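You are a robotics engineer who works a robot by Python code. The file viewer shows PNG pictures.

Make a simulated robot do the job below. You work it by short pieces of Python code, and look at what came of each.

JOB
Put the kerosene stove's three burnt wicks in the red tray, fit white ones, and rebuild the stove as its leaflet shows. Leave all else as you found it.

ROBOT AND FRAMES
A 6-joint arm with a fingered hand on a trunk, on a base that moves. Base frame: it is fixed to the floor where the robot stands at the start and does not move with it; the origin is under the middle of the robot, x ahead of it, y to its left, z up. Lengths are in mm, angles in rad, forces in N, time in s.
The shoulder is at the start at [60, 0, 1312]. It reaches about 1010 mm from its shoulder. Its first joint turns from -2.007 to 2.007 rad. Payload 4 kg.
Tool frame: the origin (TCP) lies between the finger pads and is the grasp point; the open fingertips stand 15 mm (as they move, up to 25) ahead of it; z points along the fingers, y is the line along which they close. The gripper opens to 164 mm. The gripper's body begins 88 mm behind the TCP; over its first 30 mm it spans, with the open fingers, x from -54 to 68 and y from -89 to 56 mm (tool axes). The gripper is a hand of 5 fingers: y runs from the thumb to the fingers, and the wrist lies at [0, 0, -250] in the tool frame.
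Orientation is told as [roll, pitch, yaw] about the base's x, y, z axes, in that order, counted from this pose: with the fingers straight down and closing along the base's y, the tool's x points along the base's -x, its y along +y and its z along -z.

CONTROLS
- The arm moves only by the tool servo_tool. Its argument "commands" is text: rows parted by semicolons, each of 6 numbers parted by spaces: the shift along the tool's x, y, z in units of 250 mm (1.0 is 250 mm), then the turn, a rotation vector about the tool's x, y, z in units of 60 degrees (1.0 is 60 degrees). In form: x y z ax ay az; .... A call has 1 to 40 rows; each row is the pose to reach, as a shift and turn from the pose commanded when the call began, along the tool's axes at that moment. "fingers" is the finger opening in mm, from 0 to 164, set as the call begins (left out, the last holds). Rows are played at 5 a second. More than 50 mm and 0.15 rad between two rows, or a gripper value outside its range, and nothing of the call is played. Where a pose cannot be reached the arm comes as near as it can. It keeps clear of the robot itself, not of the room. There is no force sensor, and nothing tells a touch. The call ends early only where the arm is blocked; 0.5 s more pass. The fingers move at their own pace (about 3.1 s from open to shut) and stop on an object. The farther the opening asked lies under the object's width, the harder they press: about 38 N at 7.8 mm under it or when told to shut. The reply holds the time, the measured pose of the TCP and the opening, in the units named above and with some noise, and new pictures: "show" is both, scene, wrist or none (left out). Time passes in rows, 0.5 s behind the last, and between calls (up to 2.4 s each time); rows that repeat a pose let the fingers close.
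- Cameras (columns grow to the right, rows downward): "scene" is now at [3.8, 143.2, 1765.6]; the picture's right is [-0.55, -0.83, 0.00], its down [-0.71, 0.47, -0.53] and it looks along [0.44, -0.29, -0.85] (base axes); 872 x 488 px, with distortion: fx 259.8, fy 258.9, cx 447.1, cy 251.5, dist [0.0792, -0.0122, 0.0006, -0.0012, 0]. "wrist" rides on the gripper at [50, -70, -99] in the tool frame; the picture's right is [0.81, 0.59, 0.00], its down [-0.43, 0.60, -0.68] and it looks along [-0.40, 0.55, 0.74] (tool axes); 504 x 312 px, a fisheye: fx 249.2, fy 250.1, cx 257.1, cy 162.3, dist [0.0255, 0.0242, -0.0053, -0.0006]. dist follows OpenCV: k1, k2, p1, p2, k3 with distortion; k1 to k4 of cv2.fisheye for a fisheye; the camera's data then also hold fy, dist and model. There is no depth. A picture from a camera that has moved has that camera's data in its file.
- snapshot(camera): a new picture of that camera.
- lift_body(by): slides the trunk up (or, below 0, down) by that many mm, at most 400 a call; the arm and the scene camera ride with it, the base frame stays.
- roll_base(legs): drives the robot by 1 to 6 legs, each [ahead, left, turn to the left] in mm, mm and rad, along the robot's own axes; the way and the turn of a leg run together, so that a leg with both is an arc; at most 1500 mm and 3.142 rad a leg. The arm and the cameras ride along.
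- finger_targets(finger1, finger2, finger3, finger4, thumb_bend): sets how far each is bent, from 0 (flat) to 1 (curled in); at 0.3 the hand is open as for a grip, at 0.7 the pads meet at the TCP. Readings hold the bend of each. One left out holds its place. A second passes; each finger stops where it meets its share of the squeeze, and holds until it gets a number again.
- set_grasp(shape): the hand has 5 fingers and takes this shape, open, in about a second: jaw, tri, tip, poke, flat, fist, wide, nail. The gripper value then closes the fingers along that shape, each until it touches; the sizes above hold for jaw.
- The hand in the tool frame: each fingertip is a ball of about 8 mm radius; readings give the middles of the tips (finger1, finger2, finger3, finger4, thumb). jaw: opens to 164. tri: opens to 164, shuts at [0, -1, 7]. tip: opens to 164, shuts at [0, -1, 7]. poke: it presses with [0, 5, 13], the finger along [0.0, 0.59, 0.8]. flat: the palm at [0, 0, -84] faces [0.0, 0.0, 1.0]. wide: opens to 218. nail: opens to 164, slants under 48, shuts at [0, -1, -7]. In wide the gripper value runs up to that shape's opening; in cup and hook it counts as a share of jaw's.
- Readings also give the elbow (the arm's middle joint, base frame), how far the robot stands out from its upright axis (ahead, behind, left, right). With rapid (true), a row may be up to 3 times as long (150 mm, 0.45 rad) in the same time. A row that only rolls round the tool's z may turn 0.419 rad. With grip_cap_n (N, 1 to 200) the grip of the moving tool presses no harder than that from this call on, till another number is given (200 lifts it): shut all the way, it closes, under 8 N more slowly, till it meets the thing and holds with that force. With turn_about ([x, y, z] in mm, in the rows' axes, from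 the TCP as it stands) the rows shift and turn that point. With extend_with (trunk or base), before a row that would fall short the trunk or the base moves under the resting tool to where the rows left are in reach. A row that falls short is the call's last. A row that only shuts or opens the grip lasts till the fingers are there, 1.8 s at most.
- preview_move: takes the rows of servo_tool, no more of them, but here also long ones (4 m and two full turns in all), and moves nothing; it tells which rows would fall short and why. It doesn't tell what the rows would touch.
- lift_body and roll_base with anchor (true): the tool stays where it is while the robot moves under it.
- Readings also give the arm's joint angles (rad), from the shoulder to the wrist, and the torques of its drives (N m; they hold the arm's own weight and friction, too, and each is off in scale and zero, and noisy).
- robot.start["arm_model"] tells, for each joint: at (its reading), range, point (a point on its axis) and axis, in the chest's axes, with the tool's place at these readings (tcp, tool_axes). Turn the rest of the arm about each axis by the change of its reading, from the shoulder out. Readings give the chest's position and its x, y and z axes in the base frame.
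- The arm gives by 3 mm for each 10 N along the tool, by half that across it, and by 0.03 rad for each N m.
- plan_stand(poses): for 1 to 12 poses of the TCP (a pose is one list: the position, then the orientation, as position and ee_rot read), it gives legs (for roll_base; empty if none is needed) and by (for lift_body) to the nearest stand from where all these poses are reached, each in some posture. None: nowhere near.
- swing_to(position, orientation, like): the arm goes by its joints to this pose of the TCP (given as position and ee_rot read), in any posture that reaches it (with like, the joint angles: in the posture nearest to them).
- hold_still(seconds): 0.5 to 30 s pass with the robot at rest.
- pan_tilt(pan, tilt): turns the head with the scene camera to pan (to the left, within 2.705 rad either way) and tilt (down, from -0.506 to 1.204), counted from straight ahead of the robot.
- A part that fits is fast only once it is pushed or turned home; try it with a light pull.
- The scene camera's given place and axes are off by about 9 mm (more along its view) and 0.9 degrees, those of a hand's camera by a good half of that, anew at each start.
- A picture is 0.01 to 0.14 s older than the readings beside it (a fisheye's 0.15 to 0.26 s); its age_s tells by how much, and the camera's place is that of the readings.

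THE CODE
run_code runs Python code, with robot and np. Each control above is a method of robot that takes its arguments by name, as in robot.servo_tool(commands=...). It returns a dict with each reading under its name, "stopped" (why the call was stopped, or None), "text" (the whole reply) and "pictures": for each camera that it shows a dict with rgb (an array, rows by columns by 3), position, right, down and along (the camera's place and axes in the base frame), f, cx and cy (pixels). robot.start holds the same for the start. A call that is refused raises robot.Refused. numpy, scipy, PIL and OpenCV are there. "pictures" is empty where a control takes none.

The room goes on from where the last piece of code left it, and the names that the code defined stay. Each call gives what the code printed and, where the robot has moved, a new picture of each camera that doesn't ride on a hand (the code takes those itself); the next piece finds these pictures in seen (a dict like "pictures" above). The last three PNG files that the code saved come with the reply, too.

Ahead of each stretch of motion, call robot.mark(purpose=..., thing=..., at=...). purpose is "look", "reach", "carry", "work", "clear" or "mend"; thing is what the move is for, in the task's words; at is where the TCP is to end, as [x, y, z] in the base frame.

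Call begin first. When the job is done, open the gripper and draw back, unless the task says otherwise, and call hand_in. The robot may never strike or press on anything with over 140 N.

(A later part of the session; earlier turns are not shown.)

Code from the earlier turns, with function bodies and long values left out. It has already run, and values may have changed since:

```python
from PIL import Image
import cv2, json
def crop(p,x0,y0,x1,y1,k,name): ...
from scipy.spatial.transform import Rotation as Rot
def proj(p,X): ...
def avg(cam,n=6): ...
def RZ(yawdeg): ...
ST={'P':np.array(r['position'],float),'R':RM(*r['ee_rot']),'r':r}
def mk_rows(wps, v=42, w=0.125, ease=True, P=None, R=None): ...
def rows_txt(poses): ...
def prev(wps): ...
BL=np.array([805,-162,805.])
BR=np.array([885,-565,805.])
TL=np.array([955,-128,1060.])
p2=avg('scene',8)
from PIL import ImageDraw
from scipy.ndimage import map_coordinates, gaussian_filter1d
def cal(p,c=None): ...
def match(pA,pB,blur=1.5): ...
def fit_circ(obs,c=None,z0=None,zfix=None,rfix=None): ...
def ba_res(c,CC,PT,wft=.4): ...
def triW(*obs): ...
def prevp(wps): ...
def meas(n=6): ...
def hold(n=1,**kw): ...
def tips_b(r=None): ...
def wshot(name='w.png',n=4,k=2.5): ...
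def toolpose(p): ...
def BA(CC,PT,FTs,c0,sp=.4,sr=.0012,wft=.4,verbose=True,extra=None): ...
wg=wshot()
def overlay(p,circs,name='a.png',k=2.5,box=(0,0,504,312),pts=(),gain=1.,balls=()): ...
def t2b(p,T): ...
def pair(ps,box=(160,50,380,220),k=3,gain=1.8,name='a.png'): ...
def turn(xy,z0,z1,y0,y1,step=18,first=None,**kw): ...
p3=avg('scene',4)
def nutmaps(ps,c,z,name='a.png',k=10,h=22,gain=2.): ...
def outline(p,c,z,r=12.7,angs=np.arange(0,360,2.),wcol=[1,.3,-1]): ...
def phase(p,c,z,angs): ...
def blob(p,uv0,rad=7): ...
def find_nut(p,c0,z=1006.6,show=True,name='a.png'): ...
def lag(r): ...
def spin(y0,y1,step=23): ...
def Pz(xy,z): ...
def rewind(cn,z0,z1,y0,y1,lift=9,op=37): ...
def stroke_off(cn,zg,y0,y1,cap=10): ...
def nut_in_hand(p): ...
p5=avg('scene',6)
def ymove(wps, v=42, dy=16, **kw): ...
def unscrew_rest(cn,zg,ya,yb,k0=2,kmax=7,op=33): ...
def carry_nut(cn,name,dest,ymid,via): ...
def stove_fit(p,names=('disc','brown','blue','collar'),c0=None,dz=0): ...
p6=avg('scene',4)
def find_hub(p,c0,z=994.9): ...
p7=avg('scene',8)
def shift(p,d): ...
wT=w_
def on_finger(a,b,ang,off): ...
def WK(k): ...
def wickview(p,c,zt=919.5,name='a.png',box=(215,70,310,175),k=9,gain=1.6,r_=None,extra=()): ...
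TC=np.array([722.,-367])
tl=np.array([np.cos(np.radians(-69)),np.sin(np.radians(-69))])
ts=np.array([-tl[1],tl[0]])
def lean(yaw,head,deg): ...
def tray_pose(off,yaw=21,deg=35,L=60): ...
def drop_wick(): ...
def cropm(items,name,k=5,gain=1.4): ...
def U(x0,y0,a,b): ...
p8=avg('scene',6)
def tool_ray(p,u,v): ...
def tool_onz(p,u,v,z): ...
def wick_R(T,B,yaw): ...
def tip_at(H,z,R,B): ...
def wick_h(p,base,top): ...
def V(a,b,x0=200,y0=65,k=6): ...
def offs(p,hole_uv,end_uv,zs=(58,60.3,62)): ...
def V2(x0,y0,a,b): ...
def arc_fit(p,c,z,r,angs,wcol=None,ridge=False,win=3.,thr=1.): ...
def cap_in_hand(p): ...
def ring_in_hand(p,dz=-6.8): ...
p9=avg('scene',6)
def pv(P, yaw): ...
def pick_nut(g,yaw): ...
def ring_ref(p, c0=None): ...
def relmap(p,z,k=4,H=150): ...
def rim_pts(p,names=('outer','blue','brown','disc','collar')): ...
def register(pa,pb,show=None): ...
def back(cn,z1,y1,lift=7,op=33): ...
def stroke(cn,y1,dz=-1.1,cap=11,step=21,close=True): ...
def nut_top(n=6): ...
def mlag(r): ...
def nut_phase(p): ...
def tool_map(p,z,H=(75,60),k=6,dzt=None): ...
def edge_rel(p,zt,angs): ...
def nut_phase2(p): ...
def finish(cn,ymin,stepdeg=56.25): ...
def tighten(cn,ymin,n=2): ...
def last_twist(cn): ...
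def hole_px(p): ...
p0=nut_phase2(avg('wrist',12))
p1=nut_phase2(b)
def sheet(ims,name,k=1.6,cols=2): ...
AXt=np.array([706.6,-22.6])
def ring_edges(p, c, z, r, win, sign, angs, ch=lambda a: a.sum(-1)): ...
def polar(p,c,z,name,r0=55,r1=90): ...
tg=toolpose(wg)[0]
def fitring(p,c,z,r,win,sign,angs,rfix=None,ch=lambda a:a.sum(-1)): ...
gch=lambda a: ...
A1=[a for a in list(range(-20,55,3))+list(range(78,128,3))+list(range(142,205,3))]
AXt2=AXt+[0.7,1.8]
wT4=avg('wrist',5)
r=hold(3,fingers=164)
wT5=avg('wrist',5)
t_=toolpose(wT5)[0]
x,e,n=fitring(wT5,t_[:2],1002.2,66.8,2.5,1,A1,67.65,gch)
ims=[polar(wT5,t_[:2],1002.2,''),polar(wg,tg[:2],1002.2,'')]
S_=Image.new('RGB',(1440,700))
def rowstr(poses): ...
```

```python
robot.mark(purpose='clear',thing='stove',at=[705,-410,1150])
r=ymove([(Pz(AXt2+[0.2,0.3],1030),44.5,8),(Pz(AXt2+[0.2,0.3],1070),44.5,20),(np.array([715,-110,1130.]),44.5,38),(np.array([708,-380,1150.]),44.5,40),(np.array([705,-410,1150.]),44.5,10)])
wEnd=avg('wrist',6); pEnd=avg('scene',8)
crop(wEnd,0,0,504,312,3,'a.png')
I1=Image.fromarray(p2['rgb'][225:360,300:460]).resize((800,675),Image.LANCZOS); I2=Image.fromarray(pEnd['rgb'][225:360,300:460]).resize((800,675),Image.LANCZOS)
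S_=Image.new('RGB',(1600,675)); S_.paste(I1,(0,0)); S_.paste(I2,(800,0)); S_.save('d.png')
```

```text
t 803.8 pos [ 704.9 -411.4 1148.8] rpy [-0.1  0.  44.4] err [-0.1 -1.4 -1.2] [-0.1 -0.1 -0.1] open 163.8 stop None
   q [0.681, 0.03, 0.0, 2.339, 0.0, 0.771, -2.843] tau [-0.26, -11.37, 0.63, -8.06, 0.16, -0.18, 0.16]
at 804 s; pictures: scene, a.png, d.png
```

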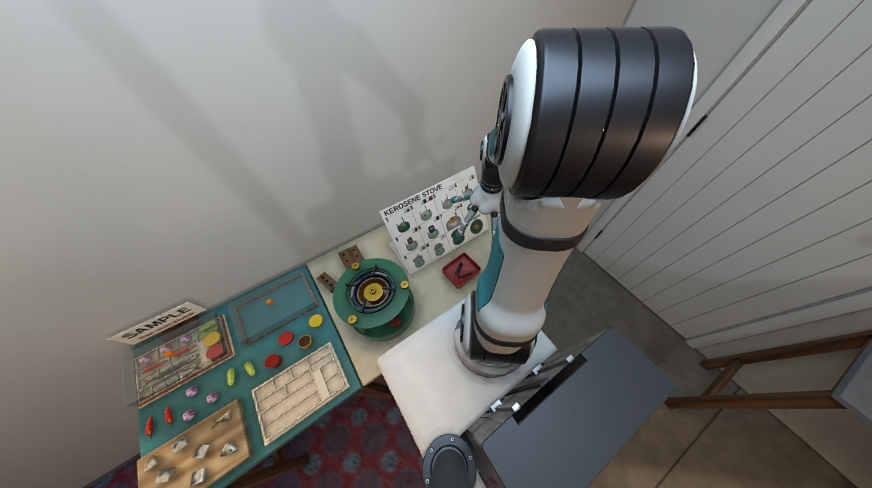

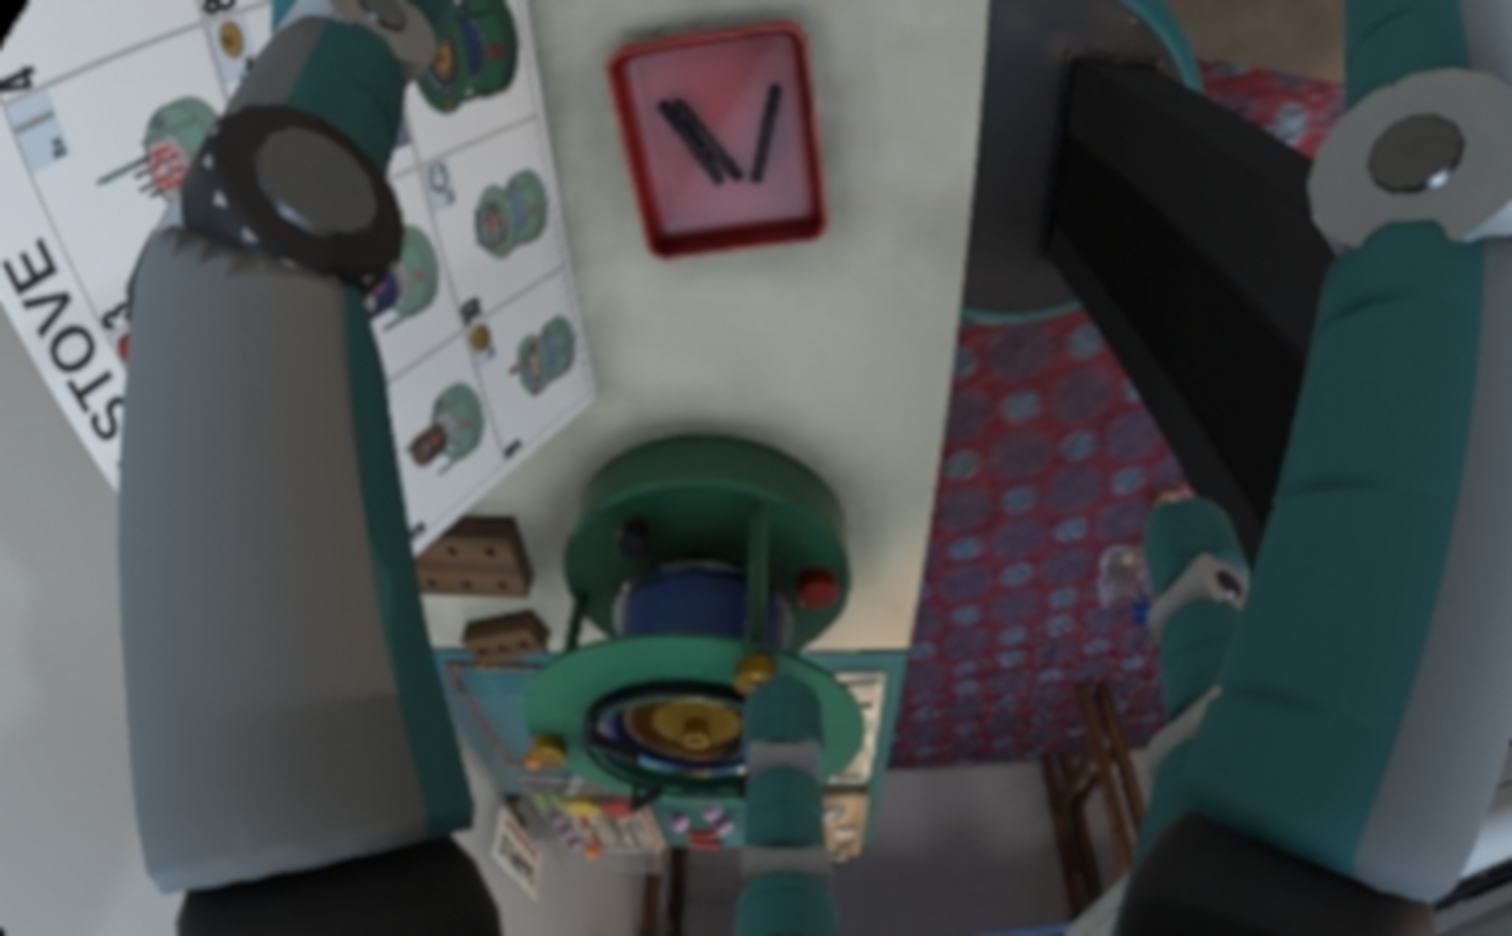

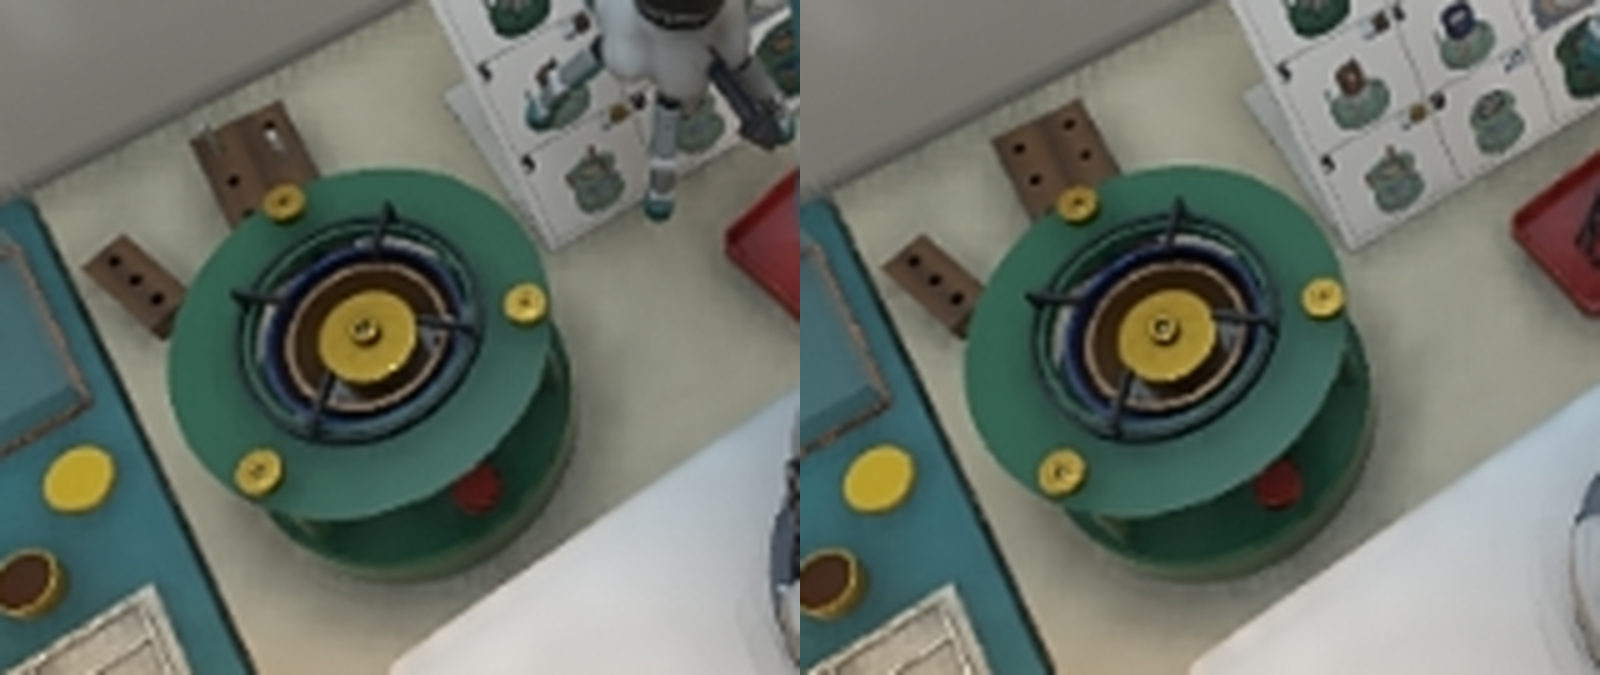

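```python
crop(wEnd,195,0,290,95,9,'a.png')
A_=p2['rgb'].astype(float); B_=pEnd['rgb'].astype(float)
g_=np.median(A_[250:480,100:330].reshape(-1,3),0)/np.median(B_[250:480,100:330].reshape(-1,3),0)
D_=np.clip(np.abs(A_-B_*g_).max(-1)*4,0,255).astype(np.uint8)
box=(100,150,560,488)
I1=Image.fromarray(D_).convert('RGB').crop(box).resize((800,588),Image.LANCZOS); I2=Image.fromarray(pEnd['rgb']).crop(box).resize((800,588),Image.LANCZOS)
S_=Image.new('RGB',(1600,588)); S_.paste(I1,(0,0)); S_.paste(I2,(800,0)); S_.save('d.png')
crop(pEnd,370,160,510,300,7,'e.png')
```

```text
at 804 s; pictures: a.png, d.png, e.png
```

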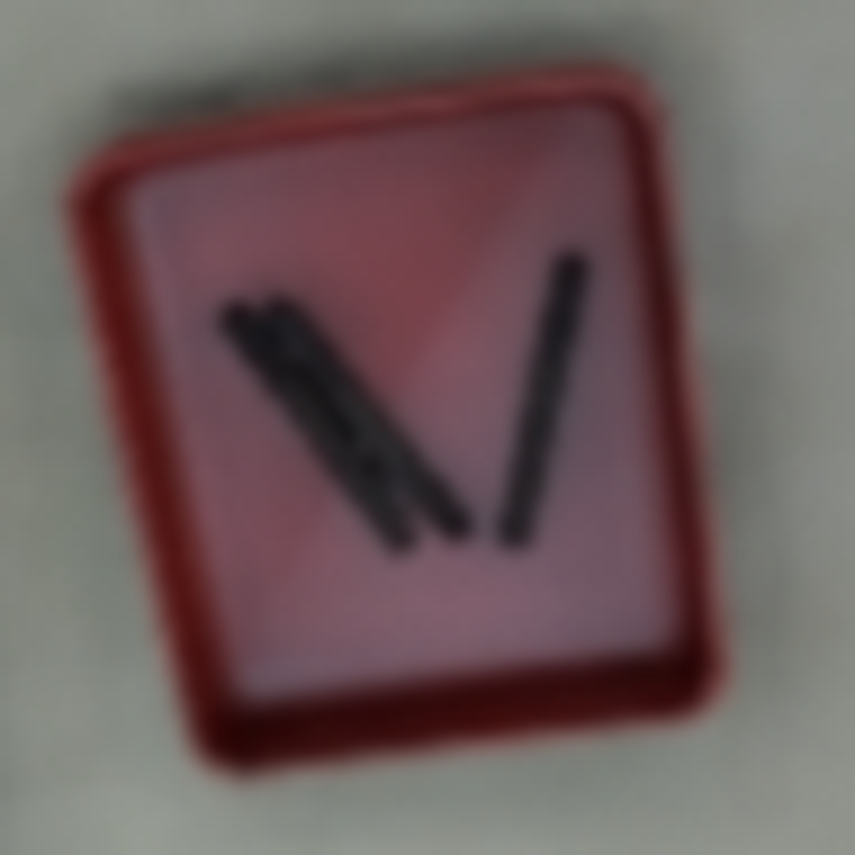

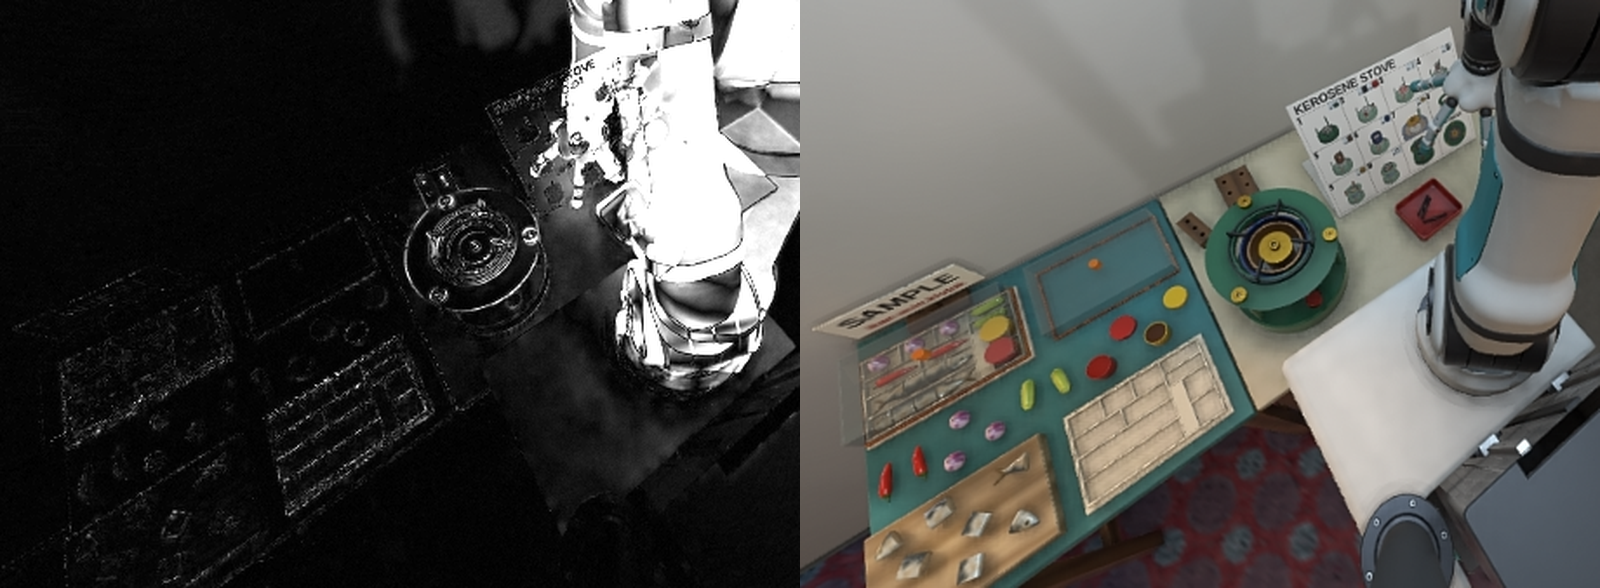

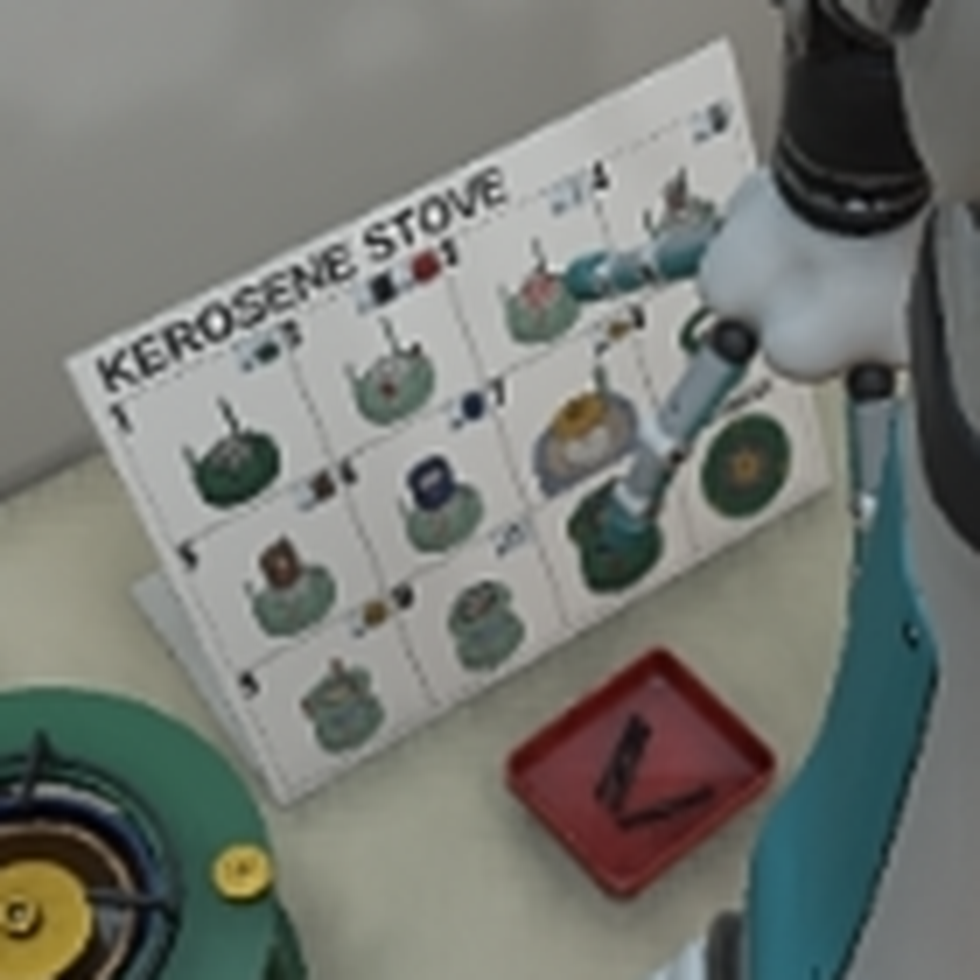

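```python
def tmap(p,z,c=(722,-367),h=130,k=2):
    pc=cal(p) if p['model']=='fisheye' else p
    xs=np.arange(c[0]+h,c[0]-h,-1/k); ys=np.arange(c[1]+h,c[1]-h,-1/k)
    Y_,X_=np.meshgrid(ys,xs); uv=proj(pc,np.c_[X_.ravel(),Y_.ravel(),np.full(X_.size,z)])
    o=np.stack([map_coordinates(p['rgb'][...,j].astype(float),[uv[:,1],uv[:,0]],order=1) for j in range(3)],-1).reshape(len(xs),len(ys),3)
    return np.clip(o*1.3,0,255).astype(np.uint8)
def tray_rect(p,z=820):
    m=tmap(p,z).astype(float); mk=((m[...,0]>1.25*m[...,1])&(m[...,0]>40)).astype(np.uint8)
    mk=cv2.morphologyEx(mk,cv2.MORPH_CLOSE,np.ones((15,15),np.uint8))
    cs,_=cv2.findContours(mk,cv2.RETR_EXTERNAL,cv2.CHAIN_APPROX_NONE)
    if not cs: return None
    c=max(cs,key=cv2.contourArea); (u,v),(a,b),t=cv2.minAreaRect(c)
    return np.round([722+130-v/2,-367+130-u/2,a/2,b/2,t],1)
L_=[('p0',p0),('p1',p1),('p2',p2),('p3',p3),('p5',p5),('p6',p6),('p7',p7),('p8',p8),('p9',p9),('pEnd',pEnd),('wEnd',wEnd),('wT',wT)]
S_=Image.new('RGB',(4*390,3*390))
for i,(nm_,p_) in enumerate(L_):
    try:
        print(nm_,tray_rect(p_))
        I=Image.fromarray(tmap(p_,820)).resize((390,390)); d=ImageDraw.Draw(I); d.text((4,4),nm_,fill=(255,255,0))
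        for g in range(45,390,75): d.line([g,0,g,390],fill=(0,255,255)); d.line([0,g,390,g],fill=(0,255,255))
        S_.paste(I,((i%4)*390,(i//4)*390))
    except Exception as e: print(nm_,e)
S_.save('d.png')
```

```text
p0 tuple indices must be integers or slices, not str
p1 tuple indices must be integers or slices, not str
p2 [ 735.1 -317.9   69.4  144.6   16.9]
p3 [ 743.1 -294.2   17.    44.9    6.8]
p5 [ 738.5 -359.6  113.3  138.6   71.9]
p6 [ 736.8 -360.3  119.5  138.2   71.6]
p7 [ 736.8 -361.   119.9  139.9   72. ]
p8 [ 736.4 -360.5  119.2  139.9   72.2]
p9 None
pEnd [ 742.3 -357.7  120.4  138.    72.9]
wEnd [ 729.7 -360.2  112.7  135.2   74. ]
wT [ 733.8 -372.6  122.9  192.9   71.2]
at 804 s; pictures: d.png
```

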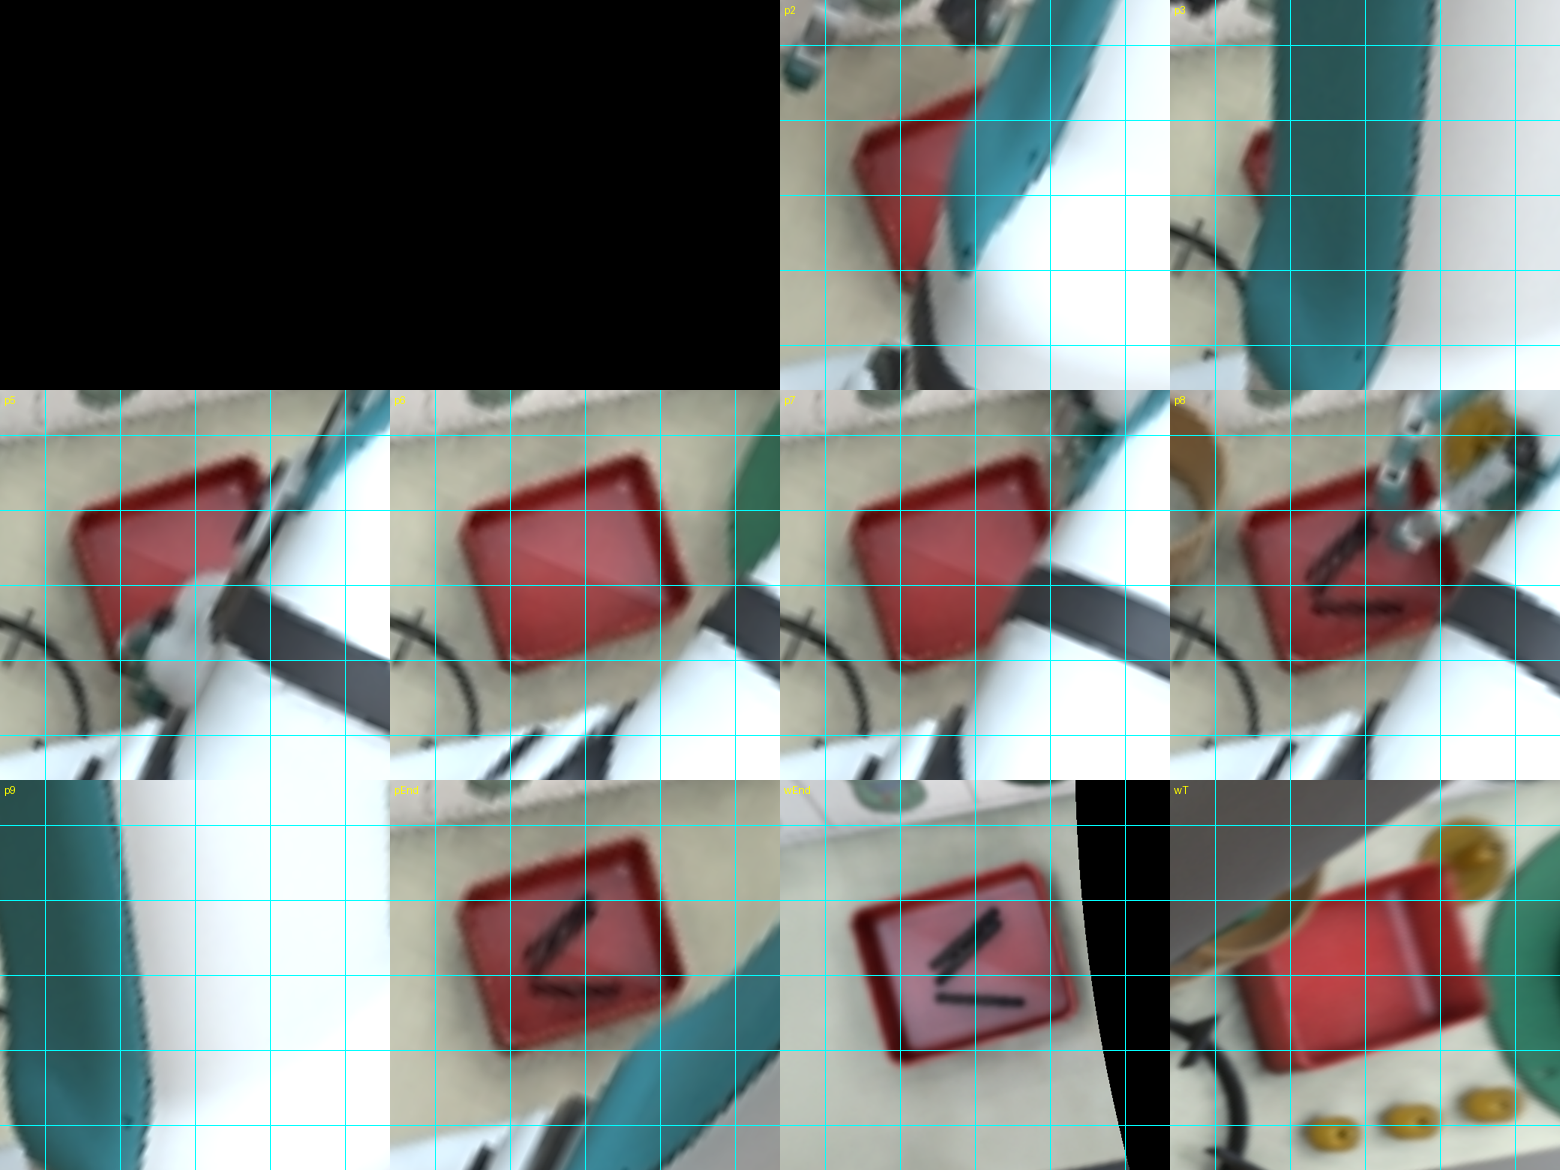

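Request:
hand_in()

```text
Handed in.
```

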